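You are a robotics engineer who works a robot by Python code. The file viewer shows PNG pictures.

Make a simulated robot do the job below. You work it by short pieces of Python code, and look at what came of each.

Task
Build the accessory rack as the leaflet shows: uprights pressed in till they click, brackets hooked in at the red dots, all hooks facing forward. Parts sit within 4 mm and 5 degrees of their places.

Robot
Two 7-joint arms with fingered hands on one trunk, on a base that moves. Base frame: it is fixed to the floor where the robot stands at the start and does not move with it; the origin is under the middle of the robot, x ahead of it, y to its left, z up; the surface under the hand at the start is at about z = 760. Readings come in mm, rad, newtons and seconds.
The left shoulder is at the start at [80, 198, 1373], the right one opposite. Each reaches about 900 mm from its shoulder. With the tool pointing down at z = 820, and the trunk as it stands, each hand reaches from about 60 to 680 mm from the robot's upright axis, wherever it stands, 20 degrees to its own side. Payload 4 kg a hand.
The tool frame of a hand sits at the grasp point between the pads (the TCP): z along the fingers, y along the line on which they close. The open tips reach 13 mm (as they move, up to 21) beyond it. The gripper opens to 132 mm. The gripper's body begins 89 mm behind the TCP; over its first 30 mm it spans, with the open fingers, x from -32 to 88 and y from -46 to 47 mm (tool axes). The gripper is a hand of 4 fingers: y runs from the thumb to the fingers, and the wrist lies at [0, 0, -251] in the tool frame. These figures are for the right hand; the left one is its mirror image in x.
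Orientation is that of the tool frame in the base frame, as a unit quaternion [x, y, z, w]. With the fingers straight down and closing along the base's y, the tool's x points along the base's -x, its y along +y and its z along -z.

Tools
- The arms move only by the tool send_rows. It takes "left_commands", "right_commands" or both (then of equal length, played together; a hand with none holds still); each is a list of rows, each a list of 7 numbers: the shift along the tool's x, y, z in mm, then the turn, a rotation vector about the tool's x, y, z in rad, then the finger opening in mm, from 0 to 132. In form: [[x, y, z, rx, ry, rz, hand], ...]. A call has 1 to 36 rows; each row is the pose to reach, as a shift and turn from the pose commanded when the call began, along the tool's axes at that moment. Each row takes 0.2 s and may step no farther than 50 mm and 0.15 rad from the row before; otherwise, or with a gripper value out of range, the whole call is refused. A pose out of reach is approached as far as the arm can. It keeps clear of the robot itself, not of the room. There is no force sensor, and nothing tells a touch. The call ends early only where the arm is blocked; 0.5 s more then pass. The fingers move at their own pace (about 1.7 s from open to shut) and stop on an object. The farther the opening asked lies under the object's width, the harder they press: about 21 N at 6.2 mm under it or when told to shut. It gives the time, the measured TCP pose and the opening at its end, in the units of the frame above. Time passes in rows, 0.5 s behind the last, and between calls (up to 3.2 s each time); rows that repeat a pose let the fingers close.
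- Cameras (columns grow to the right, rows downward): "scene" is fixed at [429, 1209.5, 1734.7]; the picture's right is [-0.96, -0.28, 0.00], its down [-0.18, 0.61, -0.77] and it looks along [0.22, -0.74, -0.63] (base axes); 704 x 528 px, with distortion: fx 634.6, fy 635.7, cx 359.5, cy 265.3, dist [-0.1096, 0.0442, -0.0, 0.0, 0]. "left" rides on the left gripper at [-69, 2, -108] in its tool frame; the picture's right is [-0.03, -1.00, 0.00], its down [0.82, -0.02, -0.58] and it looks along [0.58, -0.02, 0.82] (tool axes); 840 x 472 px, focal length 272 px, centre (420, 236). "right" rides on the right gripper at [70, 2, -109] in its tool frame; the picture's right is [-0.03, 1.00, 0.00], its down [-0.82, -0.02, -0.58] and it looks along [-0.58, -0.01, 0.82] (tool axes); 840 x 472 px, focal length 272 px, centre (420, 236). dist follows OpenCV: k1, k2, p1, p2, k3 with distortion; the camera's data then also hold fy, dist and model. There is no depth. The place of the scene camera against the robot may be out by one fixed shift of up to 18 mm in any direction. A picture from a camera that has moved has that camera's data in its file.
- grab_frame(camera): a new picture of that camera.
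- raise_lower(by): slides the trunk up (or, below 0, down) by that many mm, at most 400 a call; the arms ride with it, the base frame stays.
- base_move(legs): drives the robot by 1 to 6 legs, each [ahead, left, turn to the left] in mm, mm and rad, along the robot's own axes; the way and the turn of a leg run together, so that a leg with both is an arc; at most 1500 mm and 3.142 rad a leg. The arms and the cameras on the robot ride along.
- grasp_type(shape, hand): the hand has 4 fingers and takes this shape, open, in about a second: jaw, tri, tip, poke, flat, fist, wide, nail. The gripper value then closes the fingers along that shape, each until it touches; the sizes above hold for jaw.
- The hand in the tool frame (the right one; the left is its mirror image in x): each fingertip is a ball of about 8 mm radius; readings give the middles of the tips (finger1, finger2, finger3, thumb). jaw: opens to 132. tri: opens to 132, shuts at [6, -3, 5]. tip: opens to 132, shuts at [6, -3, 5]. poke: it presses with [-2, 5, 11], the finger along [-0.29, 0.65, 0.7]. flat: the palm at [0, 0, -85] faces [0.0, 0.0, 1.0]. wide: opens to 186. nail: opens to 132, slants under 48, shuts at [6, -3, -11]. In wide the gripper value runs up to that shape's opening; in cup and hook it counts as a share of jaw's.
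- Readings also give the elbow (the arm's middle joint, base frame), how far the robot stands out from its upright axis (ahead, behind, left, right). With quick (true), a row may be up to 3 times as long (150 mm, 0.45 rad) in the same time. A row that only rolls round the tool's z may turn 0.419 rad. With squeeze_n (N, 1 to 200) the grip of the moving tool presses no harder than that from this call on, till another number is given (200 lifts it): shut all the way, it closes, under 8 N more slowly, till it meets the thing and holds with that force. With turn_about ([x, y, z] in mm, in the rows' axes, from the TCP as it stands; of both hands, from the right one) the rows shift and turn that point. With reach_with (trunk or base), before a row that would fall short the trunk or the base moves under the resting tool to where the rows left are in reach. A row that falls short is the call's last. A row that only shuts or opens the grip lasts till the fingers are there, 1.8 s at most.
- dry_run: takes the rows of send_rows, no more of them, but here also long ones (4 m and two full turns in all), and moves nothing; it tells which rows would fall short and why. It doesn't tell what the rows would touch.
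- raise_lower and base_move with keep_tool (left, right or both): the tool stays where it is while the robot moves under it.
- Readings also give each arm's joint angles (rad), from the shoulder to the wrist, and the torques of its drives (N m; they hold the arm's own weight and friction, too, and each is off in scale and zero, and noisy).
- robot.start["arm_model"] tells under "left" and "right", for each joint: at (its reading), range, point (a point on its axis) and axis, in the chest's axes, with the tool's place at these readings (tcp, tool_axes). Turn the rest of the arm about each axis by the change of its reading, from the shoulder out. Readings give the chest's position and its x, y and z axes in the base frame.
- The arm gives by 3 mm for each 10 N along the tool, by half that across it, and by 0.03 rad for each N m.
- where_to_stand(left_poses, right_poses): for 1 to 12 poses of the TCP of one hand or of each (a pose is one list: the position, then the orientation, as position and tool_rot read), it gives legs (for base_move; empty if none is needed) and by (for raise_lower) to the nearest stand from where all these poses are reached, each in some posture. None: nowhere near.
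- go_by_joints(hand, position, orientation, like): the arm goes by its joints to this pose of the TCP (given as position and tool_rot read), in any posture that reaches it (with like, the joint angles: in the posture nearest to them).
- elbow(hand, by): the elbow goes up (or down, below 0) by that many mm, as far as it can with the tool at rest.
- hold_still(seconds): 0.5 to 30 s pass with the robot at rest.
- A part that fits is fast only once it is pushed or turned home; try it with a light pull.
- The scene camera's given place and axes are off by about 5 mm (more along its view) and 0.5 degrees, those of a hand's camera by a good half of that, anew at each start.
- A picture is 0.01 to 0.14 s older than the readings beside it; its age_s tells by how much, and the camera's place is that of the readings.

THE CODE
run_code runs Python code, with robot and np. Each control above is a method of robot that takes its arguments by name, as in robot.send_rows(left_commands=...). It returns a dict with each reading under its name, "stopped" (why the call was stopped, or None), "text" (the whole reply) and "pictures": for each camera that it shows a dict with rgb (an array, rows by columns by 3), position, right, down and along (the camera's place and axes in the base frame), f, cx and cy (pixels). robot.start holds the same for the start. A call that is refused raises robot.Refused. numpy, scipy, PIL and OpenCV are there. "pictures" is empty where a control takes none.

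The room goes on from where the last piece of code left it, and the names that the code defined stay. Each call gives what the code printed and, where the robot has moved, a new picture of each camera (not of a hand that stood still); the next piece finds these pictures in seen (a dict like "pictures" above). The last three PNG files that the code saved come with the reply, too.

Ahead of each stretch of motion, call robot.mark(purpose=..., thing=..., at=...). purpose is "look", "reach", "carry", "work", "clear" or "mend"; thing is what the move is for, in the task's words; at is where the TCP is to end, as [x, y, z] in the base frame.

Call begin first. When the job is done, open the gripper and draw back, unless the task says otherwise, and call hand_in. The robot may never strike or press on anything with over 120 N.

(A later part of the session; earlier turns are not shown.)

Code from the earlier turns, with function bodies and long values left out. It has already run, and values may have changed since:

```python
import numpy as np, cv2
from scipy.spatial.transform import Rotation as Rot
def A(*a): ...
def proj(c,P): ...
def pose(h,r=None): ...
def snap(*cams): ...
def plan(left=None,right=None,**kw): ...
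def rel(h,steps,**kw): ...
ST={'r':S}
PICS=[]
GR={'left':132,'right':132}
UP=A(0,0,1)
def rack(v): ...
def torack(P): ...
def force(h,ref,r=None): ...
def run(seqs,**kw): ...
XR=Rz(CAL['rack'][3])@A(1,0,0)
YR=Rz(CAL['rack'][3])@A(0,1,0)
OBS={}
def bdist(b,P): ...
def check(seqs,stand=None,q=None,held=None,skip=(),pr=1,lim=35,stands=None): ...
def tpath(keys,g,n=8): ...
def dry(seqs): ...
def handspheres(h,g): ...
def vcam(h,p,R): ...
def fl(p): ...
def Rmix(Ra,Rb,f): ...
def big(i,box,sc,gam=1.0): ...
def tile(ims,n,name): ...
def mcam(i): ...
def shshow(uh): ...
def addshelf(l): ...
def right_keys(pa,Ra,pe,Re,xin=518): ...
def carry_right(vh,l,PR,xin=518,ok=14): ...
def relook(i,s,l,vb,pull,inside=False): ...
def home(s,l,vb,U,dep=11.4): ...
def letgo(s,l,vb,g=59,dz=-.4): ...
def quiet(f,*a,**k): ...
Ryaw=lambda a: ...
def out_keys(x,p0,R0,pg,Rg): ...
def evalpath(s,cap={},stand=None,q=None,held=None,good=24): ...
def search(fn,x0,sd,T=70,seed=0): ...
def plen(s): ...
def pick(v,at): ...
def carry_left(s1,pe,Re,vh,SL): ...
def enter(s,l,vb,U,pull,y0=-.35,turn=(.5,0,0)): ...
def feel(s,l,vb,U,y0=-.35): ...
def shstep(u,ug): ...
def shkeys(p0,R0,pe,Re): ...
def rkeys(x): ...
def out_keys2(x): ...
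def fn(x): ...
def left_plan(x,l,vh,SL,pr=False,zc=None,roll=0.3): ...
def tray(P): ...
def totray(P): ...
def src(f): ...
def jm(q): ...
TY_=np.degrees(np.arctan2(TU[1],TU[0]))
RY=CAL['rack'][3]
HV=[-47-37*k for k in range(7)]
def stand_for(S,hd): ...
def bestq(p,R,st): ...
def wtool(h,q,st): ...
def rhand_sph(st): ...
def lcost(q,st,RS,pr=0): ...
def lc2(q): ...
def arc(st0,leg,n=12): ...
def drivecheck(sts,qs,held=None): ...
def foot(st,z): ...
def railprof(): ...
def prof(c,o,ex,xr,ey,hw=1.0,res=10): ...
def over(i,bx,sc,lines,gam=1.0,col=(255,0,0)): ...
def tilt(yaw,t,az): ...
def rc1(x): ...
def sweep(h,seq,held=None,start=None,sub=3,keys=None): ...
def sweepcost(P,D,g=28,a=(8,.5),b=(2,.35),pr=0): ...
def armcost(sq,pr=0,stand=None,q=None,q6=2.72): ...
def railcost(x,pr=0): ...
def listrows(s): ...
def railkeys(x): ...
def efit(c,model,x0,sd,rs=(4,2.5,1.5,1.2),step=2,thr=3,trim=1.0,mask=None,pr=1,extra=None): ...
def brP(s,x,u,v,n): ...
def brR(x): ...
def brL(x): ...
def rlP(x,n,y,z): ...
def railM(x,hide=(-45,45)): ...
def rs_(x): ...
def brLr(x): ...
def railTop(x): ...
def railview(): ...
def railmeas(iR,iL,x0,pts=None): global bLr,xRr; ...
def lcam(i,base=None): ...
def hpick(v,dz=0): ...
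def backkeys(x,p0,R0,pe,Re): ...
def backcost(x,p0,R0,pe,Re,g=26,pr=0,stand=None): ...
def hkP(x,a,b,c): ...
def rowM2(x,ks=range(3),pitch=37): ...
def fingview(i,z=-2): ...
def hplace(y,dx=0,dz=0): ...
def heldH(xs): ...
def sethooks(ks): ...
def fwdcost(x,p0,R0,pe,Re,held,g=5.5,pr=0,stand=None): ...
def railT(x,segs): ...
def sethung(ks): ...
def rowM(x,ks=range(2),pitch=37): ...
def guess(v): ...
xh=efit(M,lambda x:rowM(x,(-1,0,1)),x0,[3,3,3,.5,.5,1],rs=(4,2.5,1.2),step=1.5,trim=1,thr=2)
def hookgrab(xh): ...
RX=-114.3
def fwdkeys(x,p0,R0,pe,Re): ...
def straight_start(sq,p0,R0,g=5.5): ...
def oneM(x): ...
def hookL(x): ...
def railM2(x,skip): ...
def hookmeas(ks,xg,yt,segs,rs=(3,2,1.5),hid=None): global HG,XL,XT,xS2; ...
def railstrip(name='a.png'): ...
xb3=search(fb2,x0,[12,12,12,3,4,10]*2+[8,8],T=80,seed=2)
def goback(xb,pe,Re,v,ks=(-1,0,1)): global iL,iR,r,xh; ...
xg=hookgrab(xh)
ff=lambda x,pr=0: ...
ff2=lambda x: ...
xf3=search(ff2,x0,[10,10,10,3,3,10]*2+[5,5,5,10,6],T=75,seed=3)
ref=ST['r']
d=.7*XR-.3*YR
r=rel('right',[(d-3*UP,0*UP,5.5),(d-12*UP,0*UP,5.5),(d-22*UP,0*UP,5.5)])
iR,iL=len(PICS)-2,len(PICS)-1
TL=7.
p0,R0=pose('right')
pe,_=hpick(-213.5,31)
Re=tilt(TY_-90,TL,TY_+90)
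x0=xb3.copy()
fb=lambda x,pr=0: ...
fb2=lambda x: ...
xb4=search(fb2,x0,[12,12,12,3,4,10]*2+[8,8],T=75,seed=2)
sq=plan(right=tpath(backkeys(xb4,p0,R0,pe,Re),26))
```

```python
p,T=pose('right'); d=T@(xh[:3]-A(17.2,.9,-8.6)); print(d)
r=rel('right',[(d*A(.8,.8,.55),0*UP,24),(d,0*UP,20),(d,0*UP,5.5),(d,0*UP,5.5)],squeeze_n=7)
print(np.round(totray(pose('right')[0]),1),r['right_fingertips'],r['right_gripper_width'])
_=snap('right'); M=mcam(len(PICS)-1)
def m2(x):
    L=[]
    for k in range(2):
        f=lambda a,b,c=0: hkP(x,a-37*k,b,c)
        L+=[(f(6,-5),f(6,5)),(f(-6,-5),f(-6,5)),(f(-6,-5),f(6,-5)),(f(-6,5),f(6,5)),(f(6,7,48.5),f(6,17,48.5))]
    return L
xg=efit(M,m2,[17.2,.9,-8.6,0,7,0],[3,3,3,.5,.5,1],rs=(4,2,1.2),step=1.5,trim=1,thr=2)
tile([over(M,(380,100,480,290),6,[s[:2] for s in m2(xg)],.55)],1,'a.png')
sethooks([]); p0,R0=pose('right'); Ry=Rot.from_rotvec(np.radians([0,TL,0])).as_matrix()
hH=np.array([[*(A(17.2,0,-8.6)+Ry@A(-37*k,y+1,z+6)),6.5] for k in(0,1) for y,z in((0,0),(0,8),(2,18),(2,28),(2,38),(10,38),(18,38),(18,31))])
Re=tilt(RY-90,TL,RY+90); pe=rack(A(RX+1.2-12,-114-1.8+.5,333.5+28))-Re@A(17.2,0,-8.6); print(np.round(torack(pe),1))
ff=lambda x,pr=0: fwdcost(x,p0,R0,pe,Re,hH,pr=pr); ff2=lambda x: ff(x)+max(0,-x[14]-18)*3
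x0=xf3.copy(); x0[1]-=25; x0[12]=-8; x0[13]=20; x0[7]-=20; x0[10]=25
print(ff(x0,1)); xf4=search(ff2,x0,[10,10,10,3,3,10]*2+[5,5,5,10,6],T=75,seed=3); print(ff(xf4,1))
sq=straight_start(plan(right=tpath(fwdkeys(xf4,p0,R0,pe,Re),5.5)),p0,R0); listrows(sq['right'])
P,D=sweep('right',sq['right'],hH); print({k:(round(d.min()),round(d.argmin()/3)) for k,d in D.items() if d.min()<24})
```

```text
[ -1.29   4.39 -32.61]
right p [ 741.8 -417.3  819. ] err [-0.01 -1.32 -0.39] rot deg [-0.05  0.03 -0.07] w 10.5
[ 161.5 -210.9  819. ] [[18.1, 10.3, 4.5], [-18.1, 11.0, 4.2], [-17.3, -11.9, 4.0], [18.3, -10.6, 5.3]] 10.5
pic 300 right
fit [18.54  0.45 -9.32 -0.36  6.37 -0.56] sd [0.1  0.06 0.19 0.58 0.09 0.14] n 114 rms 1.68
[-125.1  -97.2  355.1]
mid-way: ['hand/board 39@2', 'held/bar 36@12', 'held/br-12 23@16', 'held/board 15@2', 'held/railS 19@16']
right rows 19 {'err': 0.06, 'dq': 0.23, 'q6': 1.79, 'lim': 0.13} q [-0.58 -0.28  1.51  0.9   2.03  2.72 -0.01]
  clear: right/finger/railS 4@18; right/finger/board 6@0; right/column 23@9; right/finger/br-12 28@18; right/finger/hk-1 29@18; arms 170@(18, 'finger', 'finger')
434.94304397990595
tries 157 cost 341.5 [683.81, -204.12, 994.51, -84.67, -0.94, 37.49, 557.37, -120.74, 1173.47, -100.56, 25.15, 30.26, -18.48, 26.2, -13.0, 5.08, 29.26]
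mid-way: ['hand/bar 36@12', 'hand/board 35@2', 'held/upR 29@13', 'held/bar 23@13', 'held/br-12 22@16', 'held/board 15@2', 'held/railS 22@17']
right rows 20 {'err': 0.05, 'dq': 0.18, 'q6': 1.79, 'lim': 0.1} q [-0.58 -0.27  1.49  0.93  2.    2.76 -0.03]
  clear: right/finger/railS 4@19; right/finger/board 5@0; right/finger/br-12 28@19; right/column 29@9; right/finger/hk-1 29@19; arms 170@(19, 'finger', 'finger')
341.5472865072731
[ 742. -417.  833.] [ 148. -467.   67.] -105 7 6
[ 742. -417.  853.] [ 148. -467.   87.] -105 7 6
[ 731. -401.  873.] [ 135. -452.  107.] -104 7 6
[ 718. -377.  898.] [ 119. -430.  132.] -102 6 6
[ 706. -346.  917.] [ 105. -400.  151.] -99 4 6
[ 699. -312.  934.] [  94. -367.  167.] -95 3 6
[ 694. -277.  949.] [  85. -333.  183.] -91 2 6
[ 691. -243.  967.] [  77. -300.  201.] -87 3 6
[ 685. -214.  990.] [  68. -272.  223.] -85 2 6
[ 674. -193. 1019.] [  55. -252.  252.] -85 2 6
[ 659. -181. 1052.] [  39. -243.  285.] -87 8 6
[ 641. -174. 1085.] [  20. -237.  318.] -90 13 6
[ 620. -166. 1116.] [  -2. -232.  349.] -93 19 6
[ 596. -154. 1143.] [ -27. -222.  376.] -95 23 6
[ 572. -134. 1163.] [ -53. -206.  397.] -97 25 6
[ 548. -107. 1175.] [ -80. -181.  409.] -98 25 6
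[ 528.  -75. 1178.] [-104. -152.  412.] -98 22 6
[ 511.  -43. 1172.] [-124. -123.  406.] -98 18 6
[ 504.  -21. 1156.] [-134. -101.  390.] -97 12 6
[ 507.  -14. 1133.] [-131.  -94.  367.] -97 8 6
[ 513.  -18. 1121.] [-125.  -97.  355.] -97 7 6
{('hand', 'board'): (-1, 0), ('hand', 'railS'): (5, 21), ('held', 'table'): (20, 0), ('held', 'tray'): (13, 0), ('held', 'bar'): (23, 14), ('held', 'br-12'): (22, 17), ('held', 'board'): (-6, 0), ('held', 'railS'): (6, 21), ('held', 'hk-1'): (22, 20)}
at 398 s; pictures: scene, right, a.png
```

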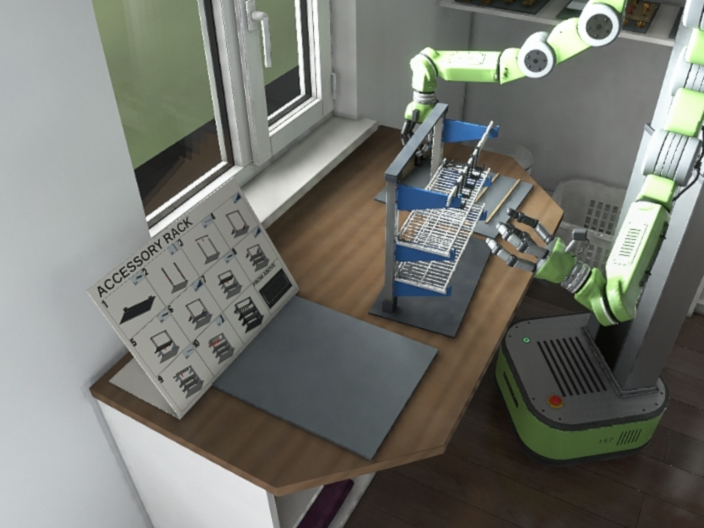

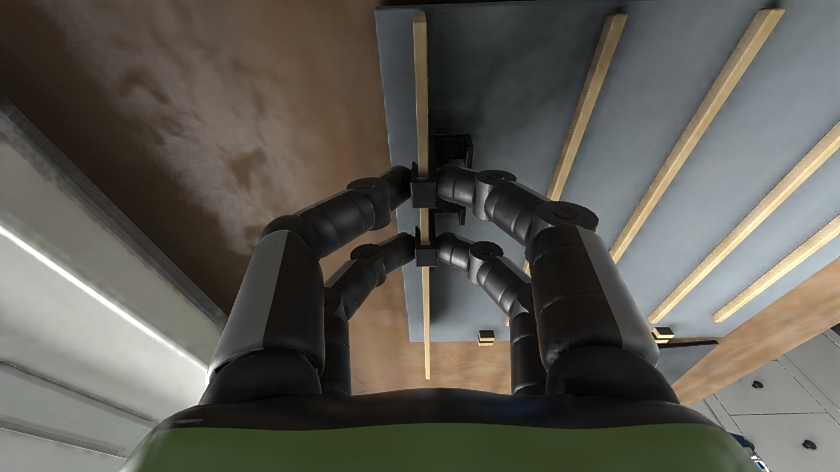

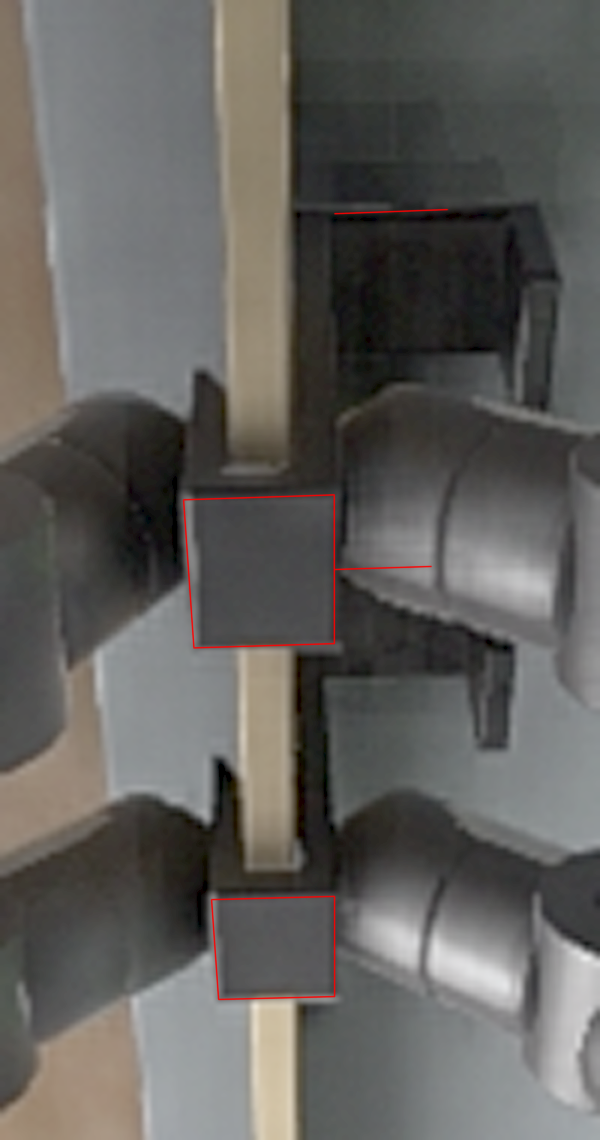

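```python
pe=rack(A(RX+1.2-12.5,-114-1.8+.5,333.5+30))-Re@A(18.2,0,-9.2)
sq=straight_start(plan(right=tpath(fwdkeys(xf4,p0,R0,pe,Re),5.5)),p0,R0); check(sq,lim=25); dry(sq)
robot.mark(purpose='carry',thing='hooks',at=fl(pe+12.5*XR-30*UP))
r=run(sq); print(r['stopped'],np.round(r['right_joint angles'],2),np.round(torack(pose('right')[0]),1),r['right_fingertips'])
_=snap('right','left'); iR,iL=len(PICS)-2,len(PICS)-1
mcam0=mcam
def mcam(i):
    M=mcam0(i)
    for k in('position','right','down','along'): M[k]=Ry.T@A(M[k])
    return M
xg4=np.r_[Ry.T@xg[:3],0,0,0]; print(xg4)
yt=torack(pose('right')[0])[0]+114.8; print(yt)
hookmeas((-2,-3),xg4,yt,[(-42,-30),(-80,-68),(-118,-106),(30,48),(58,68)],rs=(5,2.5,1.5),hid=-20); GAP=HG[0][1]-XT[0]; railstrip('b.png')
```

```text
right rows 21 {'err': 0.06, 'dq': 0.18, 'q6': 1.75, 'lim': 0.09} q [-0.59 -0.26  1.49  0.92  1.99  2.76 -0.04]
  clear: right/finger/board 0@0; right/finger/railS 6@20; right/column 29@10; arms 170@(20, 'finger', 'finger')
DRY ['every row is in reach']
right err [0.61 0.07 2.37] rot deg [-0.18  0.08  0.13] w 10.6
None [-0.58 -0.26  1.48  0.93  1.98  2.78 -0.05] [-125.  -96.  359.] [[18.1, 10.3, 4.5], [-18.1, 11.0, 4.2], [-17.8, -10.9, 4.3], [18.3, -10.6, 5.3]]
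pic 301 right
pic 302 left
[19.54  0.45 -6.99  0.    0.    0.  ]
-10.203921443585728
notch -2 tool [-17.6   0.9  -7.2  -1.4   0.4  -0.5] | forward of rail 10.4 left of notch -1.3 (bottom -1.6) above seat 34.2 by arm 32.7
notch -3 tool [19.3  0.9 -7.1 -1.4  0.  -0. ] | forward of rail 10.4 left of notch -0.0 (bottom -0.1) above seat 33.8 by arm 32.5
rail in tool [-9.12 -0.08 23.96] rail [-0.61 -1.64 -0.43  0.03  0.17 -0.01]
at 403 s; pictures: scene, right, a.png, b.png
```

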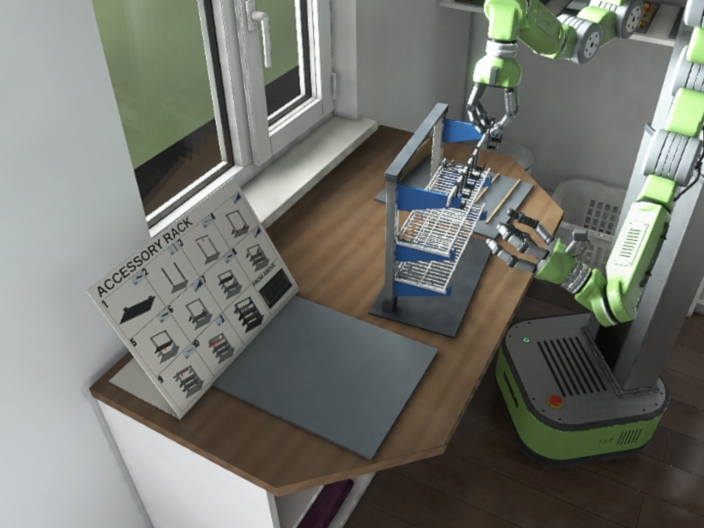

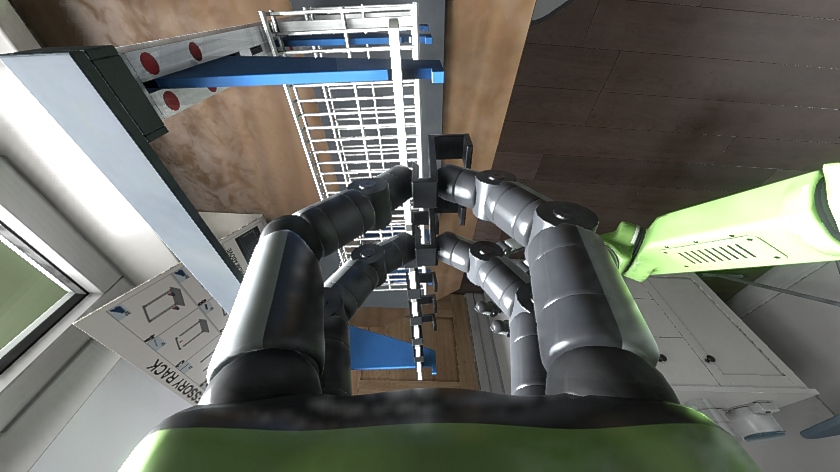

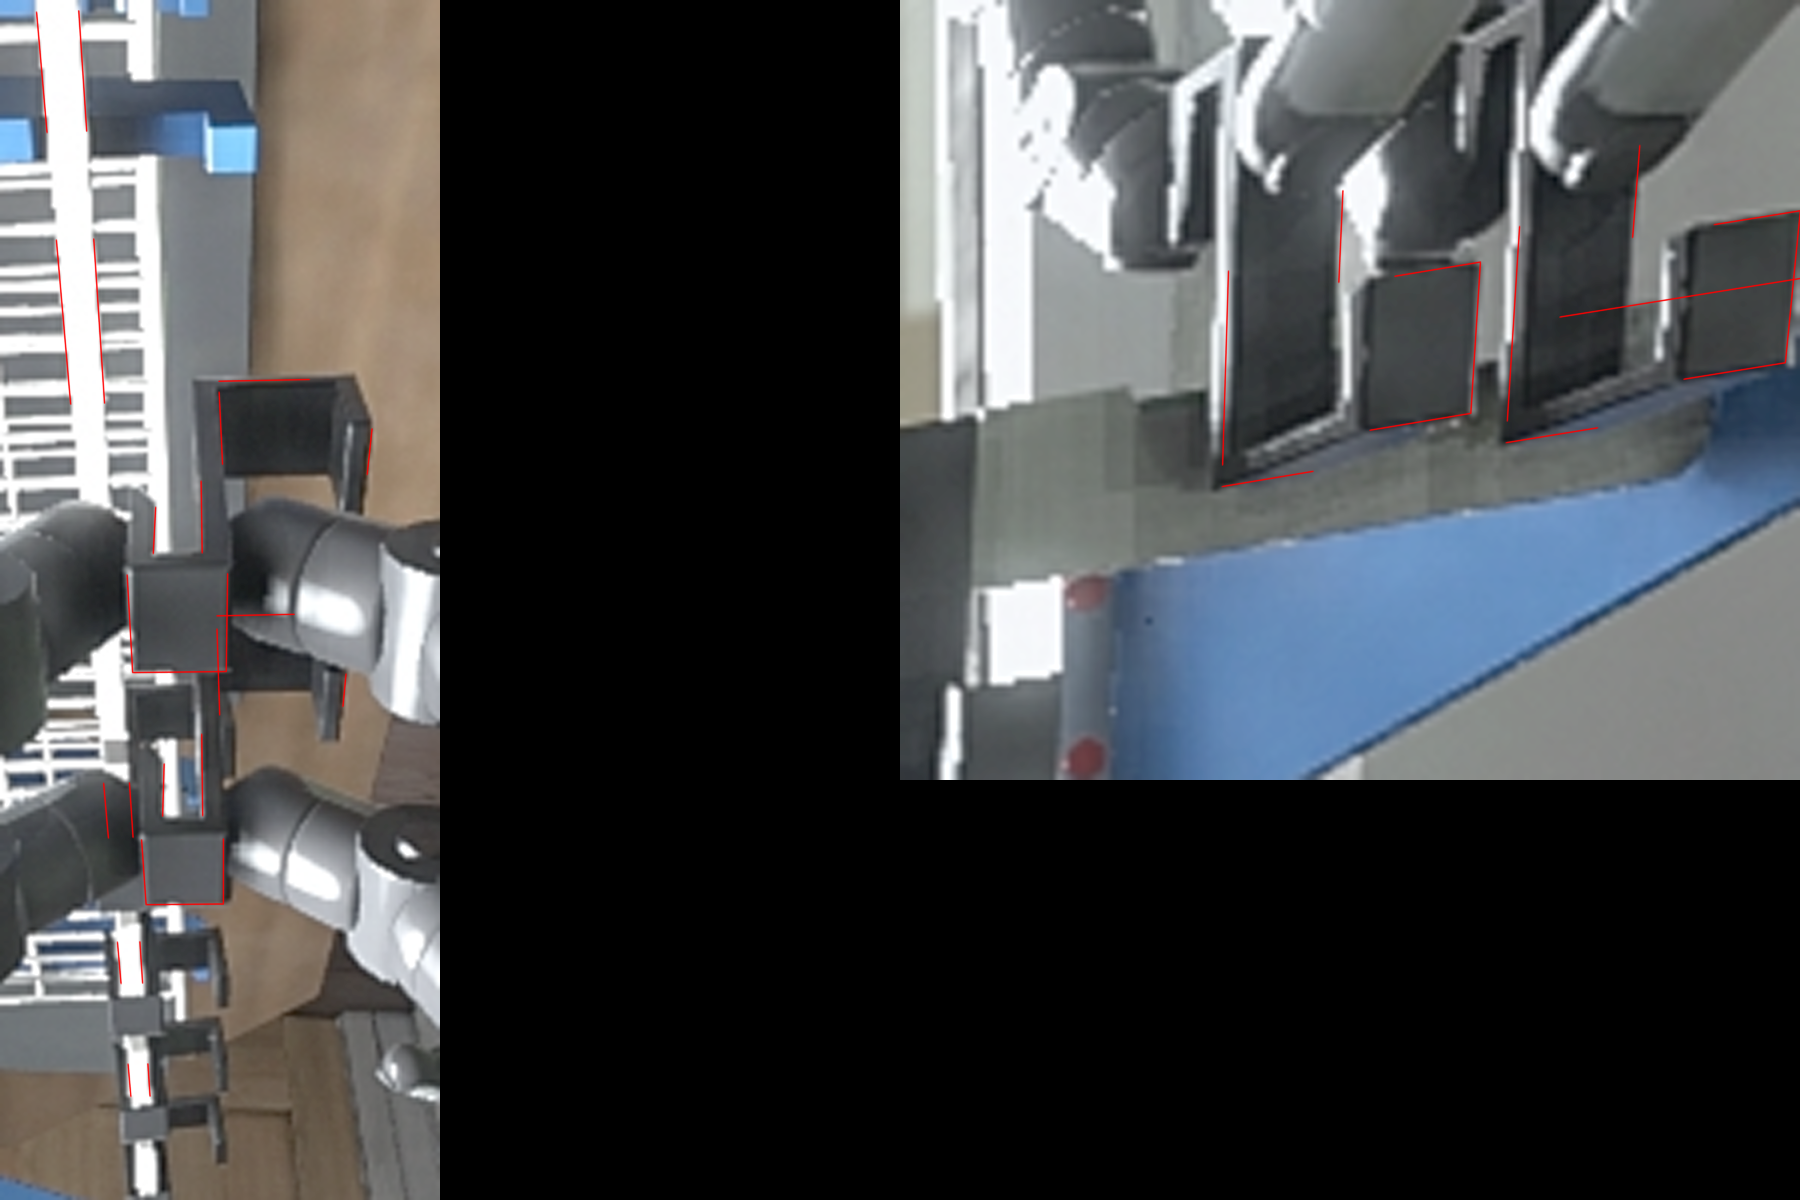

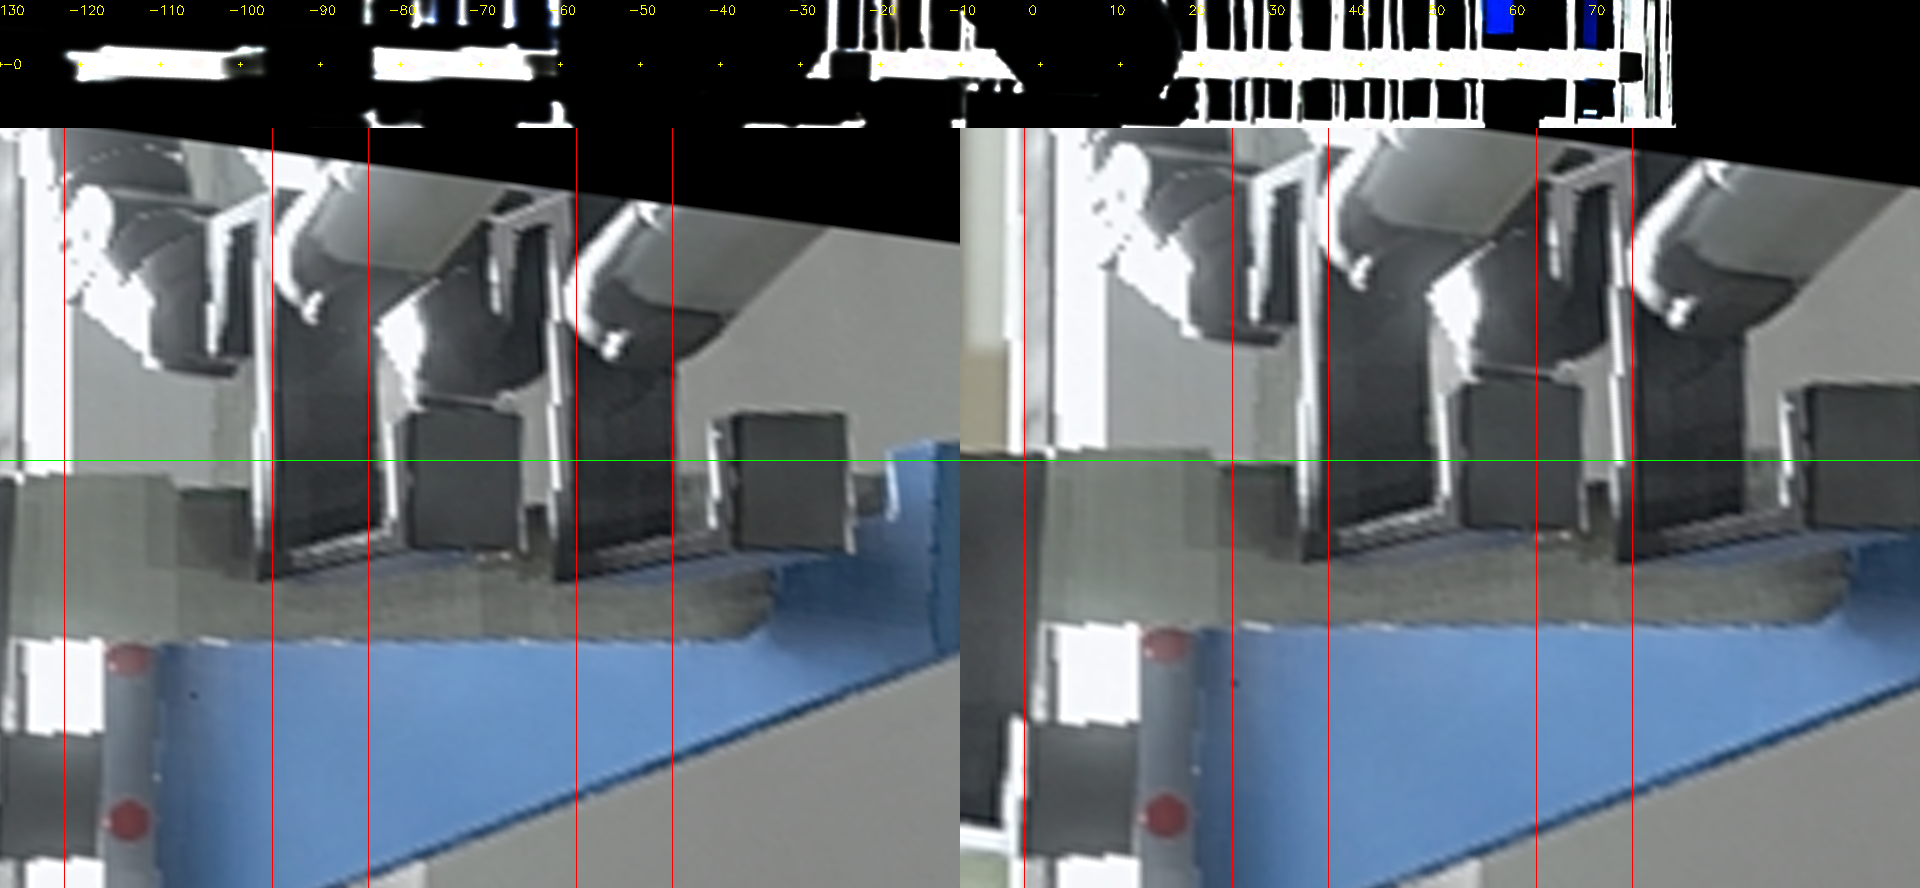

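```python
ref=ST['r']
r=rel('right',[(7.5*XR-4*UP,0*UP,5.5),(10.6*XR-11*UP,0*UP,5.5)])
_=snap('right','left'); iR,iL=len(PICS)-2,len(PICS)-1
hookmeas((-2,-3),xg4,.8,[(-80,-68),(-118,-106),(36,50),(60,70)],rs=(3,2,1.5),hid=-20); GAP=HG[0][1]-XT[0]; railstrip('b.png')
tile([big(iR,(390,60,480,330),5,.7)],1,'a.png')
```

```text
right p [ 523.1  -17.3 1115.1] err [-0.12  0.89  3.27] rot deg [-0.18  0.08  0.13] w 10.6
pic 303 right
pic 304 left
notch -2 tool [-17.4   0.8  -7.1  -1.4   0.2  -0.4] | forward of rail 0.8 left of notch 0.1 (bottom 0.2) above seat 22.3 by arm 22.5
notch -3 tool [19.4  0.8 -7.1 -1.5 -0.3 -0.3] | forward of rail 1.1 left of notch 1.2 (bottom 1.8) above seat 22.5 by arm 22.4
rail in tool [ 0.27 -0.33 13.86] rail [-0.66 -1.69 -0.39  0.1   0.23 -0.18]
at 404 s; pictures: scene, right, b.png, a.png
```

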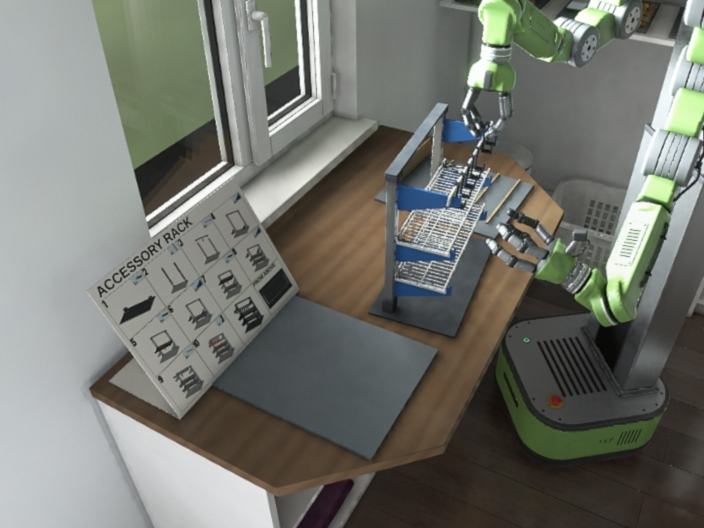

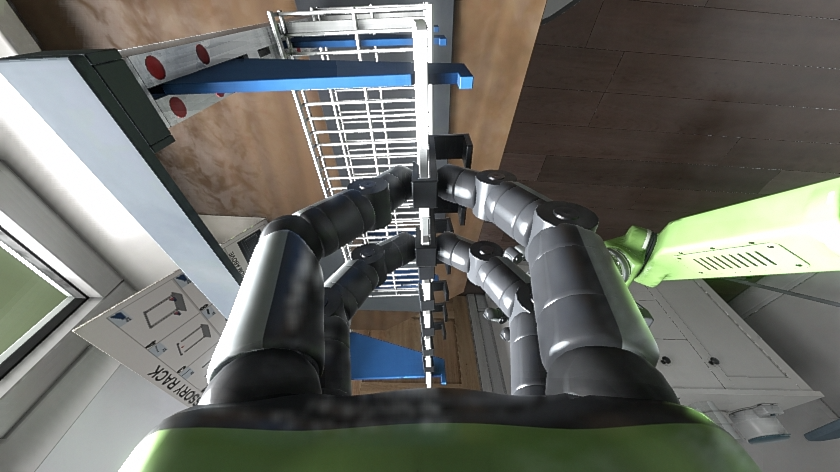

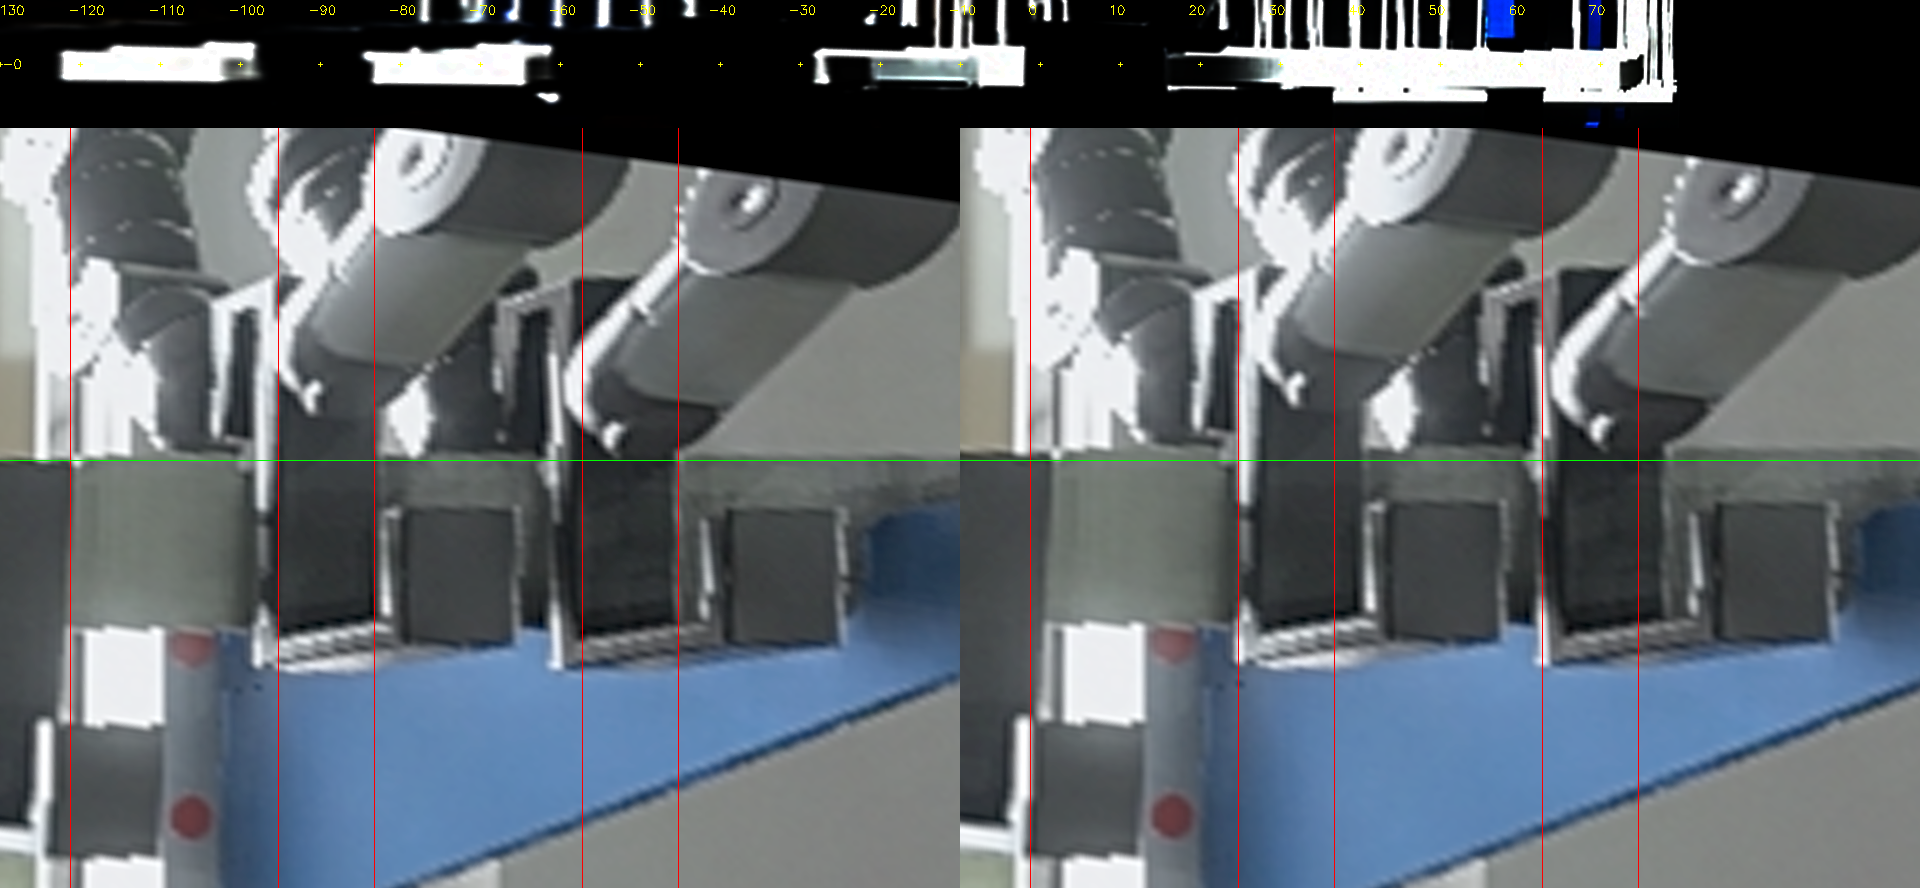

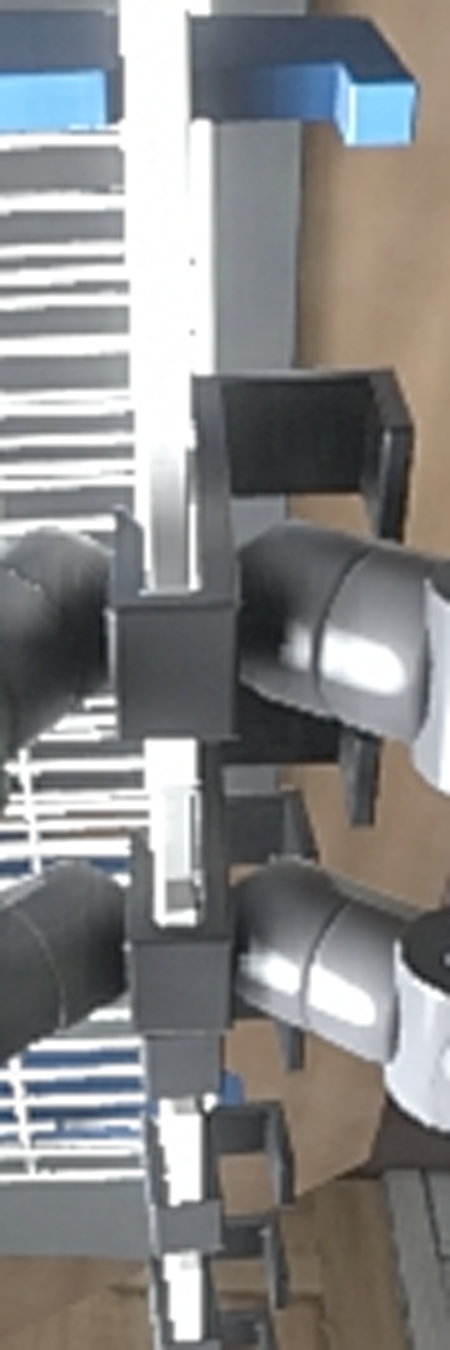

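```python
d=.7*XR-.5*YR
r=rel('right',[(d-3*UP,0*UP,5.5),(d-12*UP,0*UP,5.5),(d-22.2*UP,0*UP,5.5)])
print(force('right',ref),np.round(torack(pose('right')[0]),1),r['right_fingertips'])
_=snap('right','left'); iR,iL=len(PICS)-2,len(PICS)-1
XT[2]=torack(pose('right')[0])[2]-335; GAP=0; railstrip('b.png'); tile([big(iR,(390,60,480,330),5,.7)],1,'a.png')
```

```text
right p [ 524.5  -16.9 1092.5] err [0.64 1.87 2.87] rot deg [-0.18 -0.07  0.03] w 10.5
[ 1.3  3.6 -4.4  0.  -0.2 -0.1] [-113.9  -94.7  326.3] [[18.1, 10.3, 4.5], [-18.1, 11.0, 4.2], [-17.8, -10.9, 4.3], [17.5, -11.5, 3.7]]
pic 305 right
pic 306 left
at 405 s; pictures: scene, right, b.png, a.png
```

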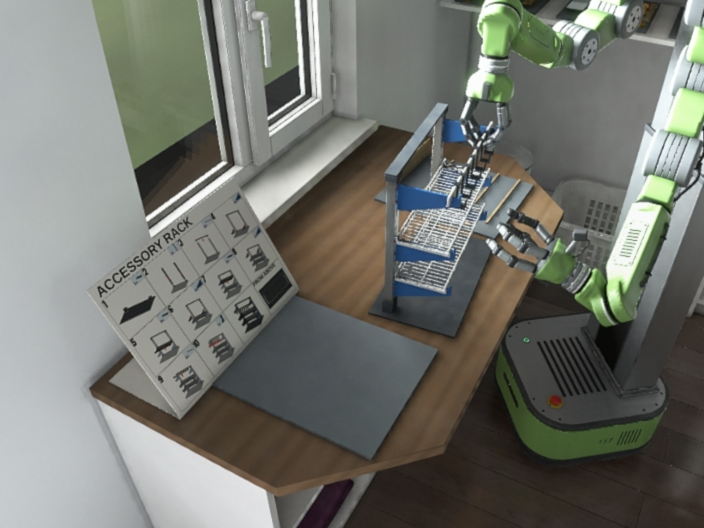

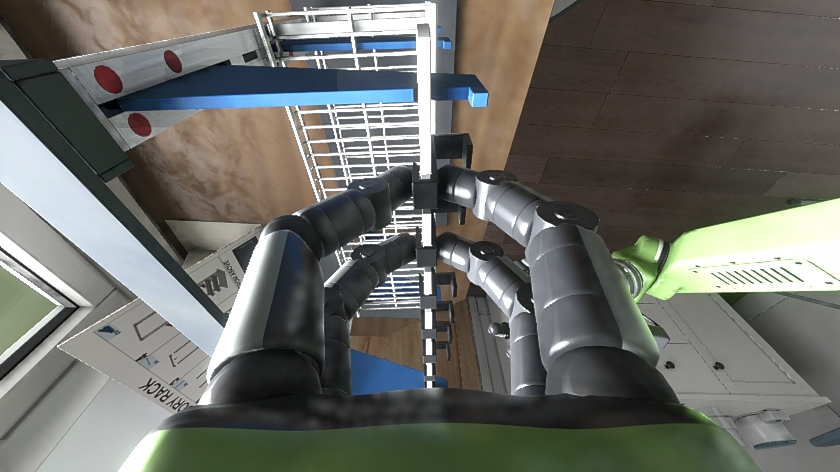

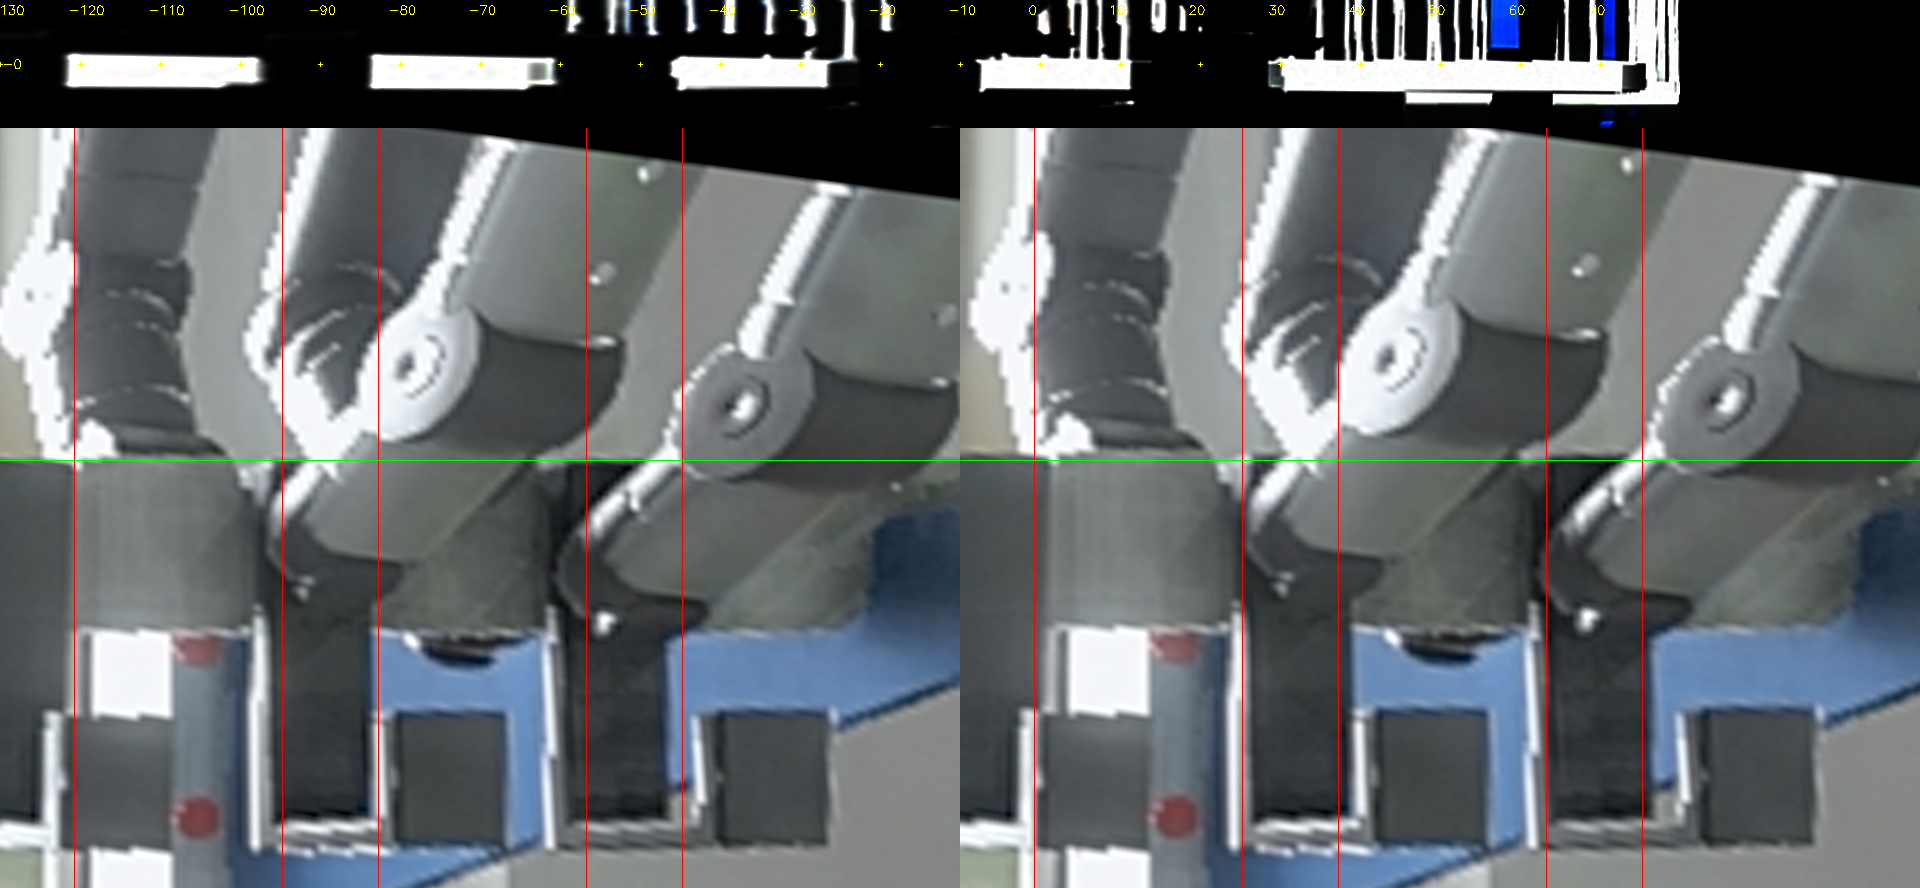

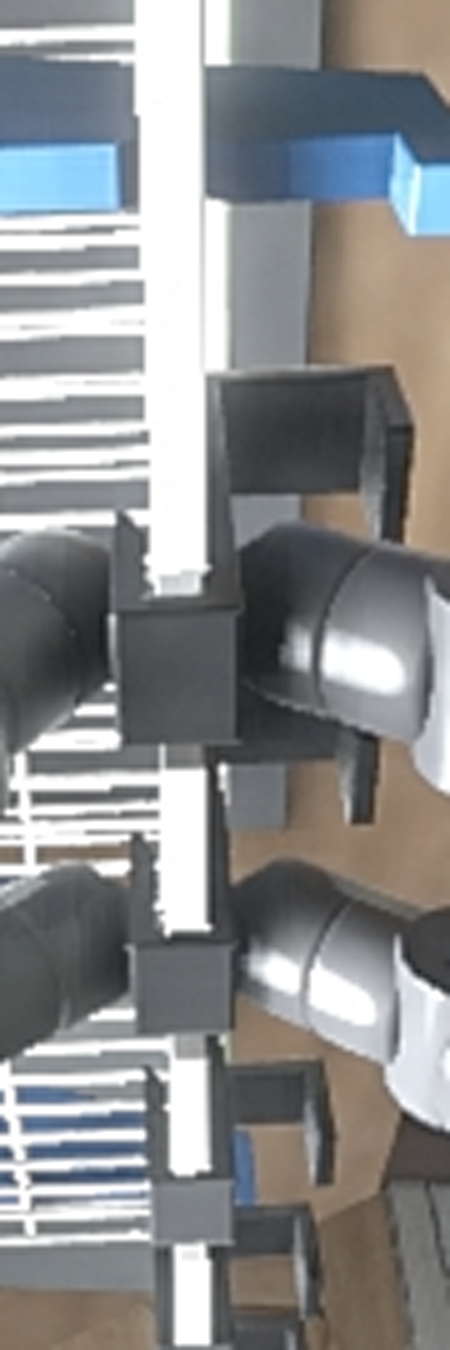

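```python
mcam=mcam0; sethung([-2,-3]); p0,R0=pose('right'); GR['right']=26
for pe,Re in ((A(520,-235,1140),tilt(-97,32,70)),(A(545,-260,1120),tilt(-97,30,65)),(A(560,-270,1130),tilt(-100,30,60))):
    keys=[(p0,R0),(p0+26*UP-3*YR,R0),(p0+62*UP-50*YR+3*XR,Rmix(R0,Re,.45)),(pe,Re)]
    sq=plan(right=tpath(keys,30)); check(sq,lim=30); P,D=sweep('right',sq['right']); sweepcost(P,D,pr=1)
    v=vcam('right',pe,Re); print(np.round(v['position']),np.round(proj(v,np.array([rack(A(0,-150,356)),rack(A(0,-150,30)),rack(A(0,150,356)),rack(A(0,150,30)),rack(A(-113,-150,335))]))).tolist())
GR['right']=5.5
```

```text
right rows 9 {'err': 0.08, 'dq': 0.28, 'q6': 2.46, 'lim': 0.16} q [ 0.27 -1.07  1.27  2.06  2.7   2.46 -0.41]
  clear: right/column -35@8; right/finger/hk-3 -1@0; right/finger/hk-2 2@0; right/finger/railS 13@0; right/finger/br-12 24@1; right/finger/hk-1 26@0; arms 167@(0, 'finger', 'finger')
mid-way: ['hand/br-12 24@2', 'hand/railS 30@2', 'hand/hk-2 38@2', 'hand/hk-3 30@2']
[ 495. -349. 1198.] [[347.0, 269.0], [391.0, 68.0], [391.0, 311.0], [410.0, 181.0], [453.0, 259.0]]
right rows 9 {'err': 0.08, 'dq': 0.31, 'q6': 2.42, 'lim': 0.17} q [ 0.36 -1.05  1.27  1.97  2.69  2.42 -0.5 ]
  clear: right/column -35@7; right/finger/hk-3 0@0; right/finger/hk-2 4@0; right/finger/railS 13@0; right/finger/br-12 23@1; right/finger/hk-1 27@0; arms 169@(0, 'finger', 'finger')
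mid-way: ['hand/br-12 24@2', 'hand/railS 29@2', 'hand/hk-2 34@2', 'hand/hk-3 27@2']
[ 516. -371. 1183.] [[374.0, 300.0], [417.0, 102.0], [406.0, 334.0], [426.0, 203.0], [478.0, 294.0]]
right rows 9 {'err': 0.07, 'dq': 0.32, 'q6': 2.43, 'lim': 0.17} q [ 0.38 -1.03  1.31  1.95  2.67  2.43 -0.48]
  clear: right/column -38@7; right/finger/hk-3 1@0; right/finger/hk-2 5@0; right/finger/railS 14@0; right/finger/br-12 23@1; right/finger/hk-1 27@0; arms 169@(0, 'finger', 'finger')
mid-way: ['hand/br-12 23@2', 'hand/railS 29@2', 'hand/hk-2 35@2', 'hand/hk-3 28@2']
[ 524. -378. 1194.] [[401.0, 297.0], [437.0, 105.0], [427.0, 334.0], [445.0, 205.0], [503.0, 291.0]]
at 405 s; pictures: none, as the robot has not moved
```

```python
GR['right']=26
def outkeys(x):
    pe=A(x[:3]); Re=tilt(x[3],x[4],x[5]); return [(p0,R0),(p0+26*UP,R0),(p0+26*UP+(pe-p0-26*UP)*A(.35,.35,.55),Rmix(R0,Re,.5)),(pe,Re)]
def outcost(x,pr=0):
    ks=outkeys(x); sq=plan(right=tpath(ks,26)); P,D=sweep('right',sq['right']); H_=np.array(handspheres('right',26)[0]); X=H_[:,:3]@ks[-1][1].T+ks[-1][0]
    dm=min((bdist(b,X)-H_[:,3]).min() for b in OBS.values())
    if pr: print('end clearance',round(dm))
    return sweepcost(P,D,pr=pr)+armcost(sq,pr)+max(0,115-dm)**2*.3+plen(sq['right'])*.3+abs(x[4])*.5+(x[3]+97)**2*.05
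xo=search(outcost,A(540,-40,1240,-97,30,55),[15,15,10,5,4,10],T=40); outcost(xo,1)
sq=plan(right=tpath(outkeys(xo),26)); listrows(sq['right']); dry(sq); GR['right']=5.5
v=vcam('right',*outkeys(xo)[-1]); print(np.round(v['position']),np.round(proj(v,np.array([rack(A(0,-150,356)),rack(A(0,-150,30)),rack(A(0,150,356)),rack(A(0,150,30)),rack(A(-113,-150,335))]))).tolist())
```

```text
tries 227 cost 55.1 [526.57, -20.66, 1240.0, -98.07, 26.7, 40.28]
end clearance 115
mid-way: ['hand/railS 33@2', 'hand/hk-2 35@2', 'hand/hk-3 30@2']
right rows 6 {'err': 0.01, 'dq': 0.13, 'q6': 2.67, 'lim': 0.14} q [-0.68 -0.38  1.63  1.21  1.78  2.72 -0.03]
  clear: right/finger/hk-3 -1@0; right/finger/hk-2 2@0; right/finger/railS 11@0; right/finger/hk-1 24@0; right/finger/br-12 29@0; right/column 76@0; arms 166@(0, 'finger', 'finger')
[ 524.  -17. 1113.] [-114.  -95.  347.] -97 7 26
[ 525.  -17. 1146.] [-114.  -95.  380.] -97 8 26
[ 525.  -18. 1176.] [-113.  -96.  409.] -96 14 26
[ 526.  -19. 1203.] [-112.  -97.  436.] -96 20 26
[ 526.  -20. 1228.] [-112.  -98.  462.] -95 25 26
[ 527.  -21. 1240.] [-111.  -98.  474.] -95 27 26
DRY ['every row is in reach']
[ 483. -118. 1316.] [[304.0, 8.0], [434.0, -79.0], [391.0, 251.0], [442.0, 129.0], [483.0, -10.0]]
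at 405 s; pictures: scene
```

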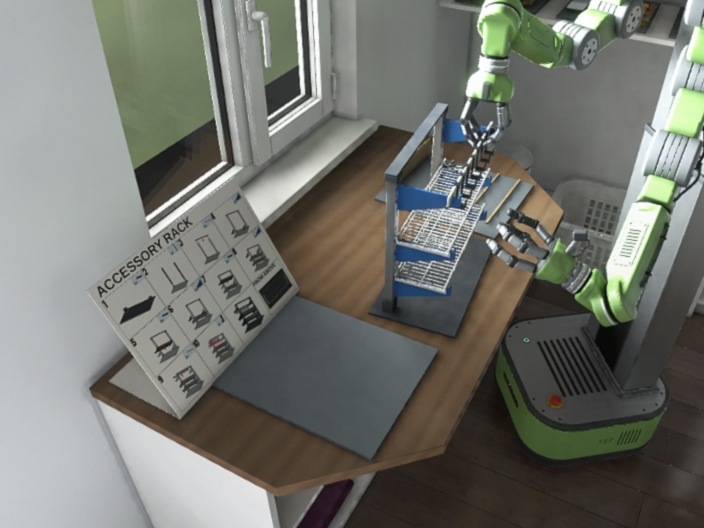

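```python
robot.mark(purpose='clear',thing='hooks',at=fl(xo[:3]))
r=rel('right',[(0*UP,0*UP,26)])
p0,R0=pose('right'); sq=plan(right=tpath(outkeys(xo),26)); s=sq['right']
s=[(p,R,g if i<2 else min(26+14*(i-1),70)) for i,(p,R,g) in enumerate(s)]
r=run({'right':s}); print(r['stopped'])
_=snap('right','left','scene'); iR,iL,iS=len(PICS)-3,len(PICS)-2,len(PICS)-1
tile([big(iL,(320,0,780,400),3.6,.8)],1,'a.png'); tile([big(iS,(360,90,560,345),5,.8)],1,'b.png')
```

```text
right p [ 524.9  -17.5 1090.5] err [1.04 1.27 0.87] rot deg [-0.18  0.08  0.13] w 24.5
right err [ 1.03 -0.54  1.4 ] rot deg [ 0.17 -0.04 -0.07] w 68.9
None
pic 307 right
pic 308 left
pic 309 scene
at 408 s; pictures: scene, right, a.png, b.png
```

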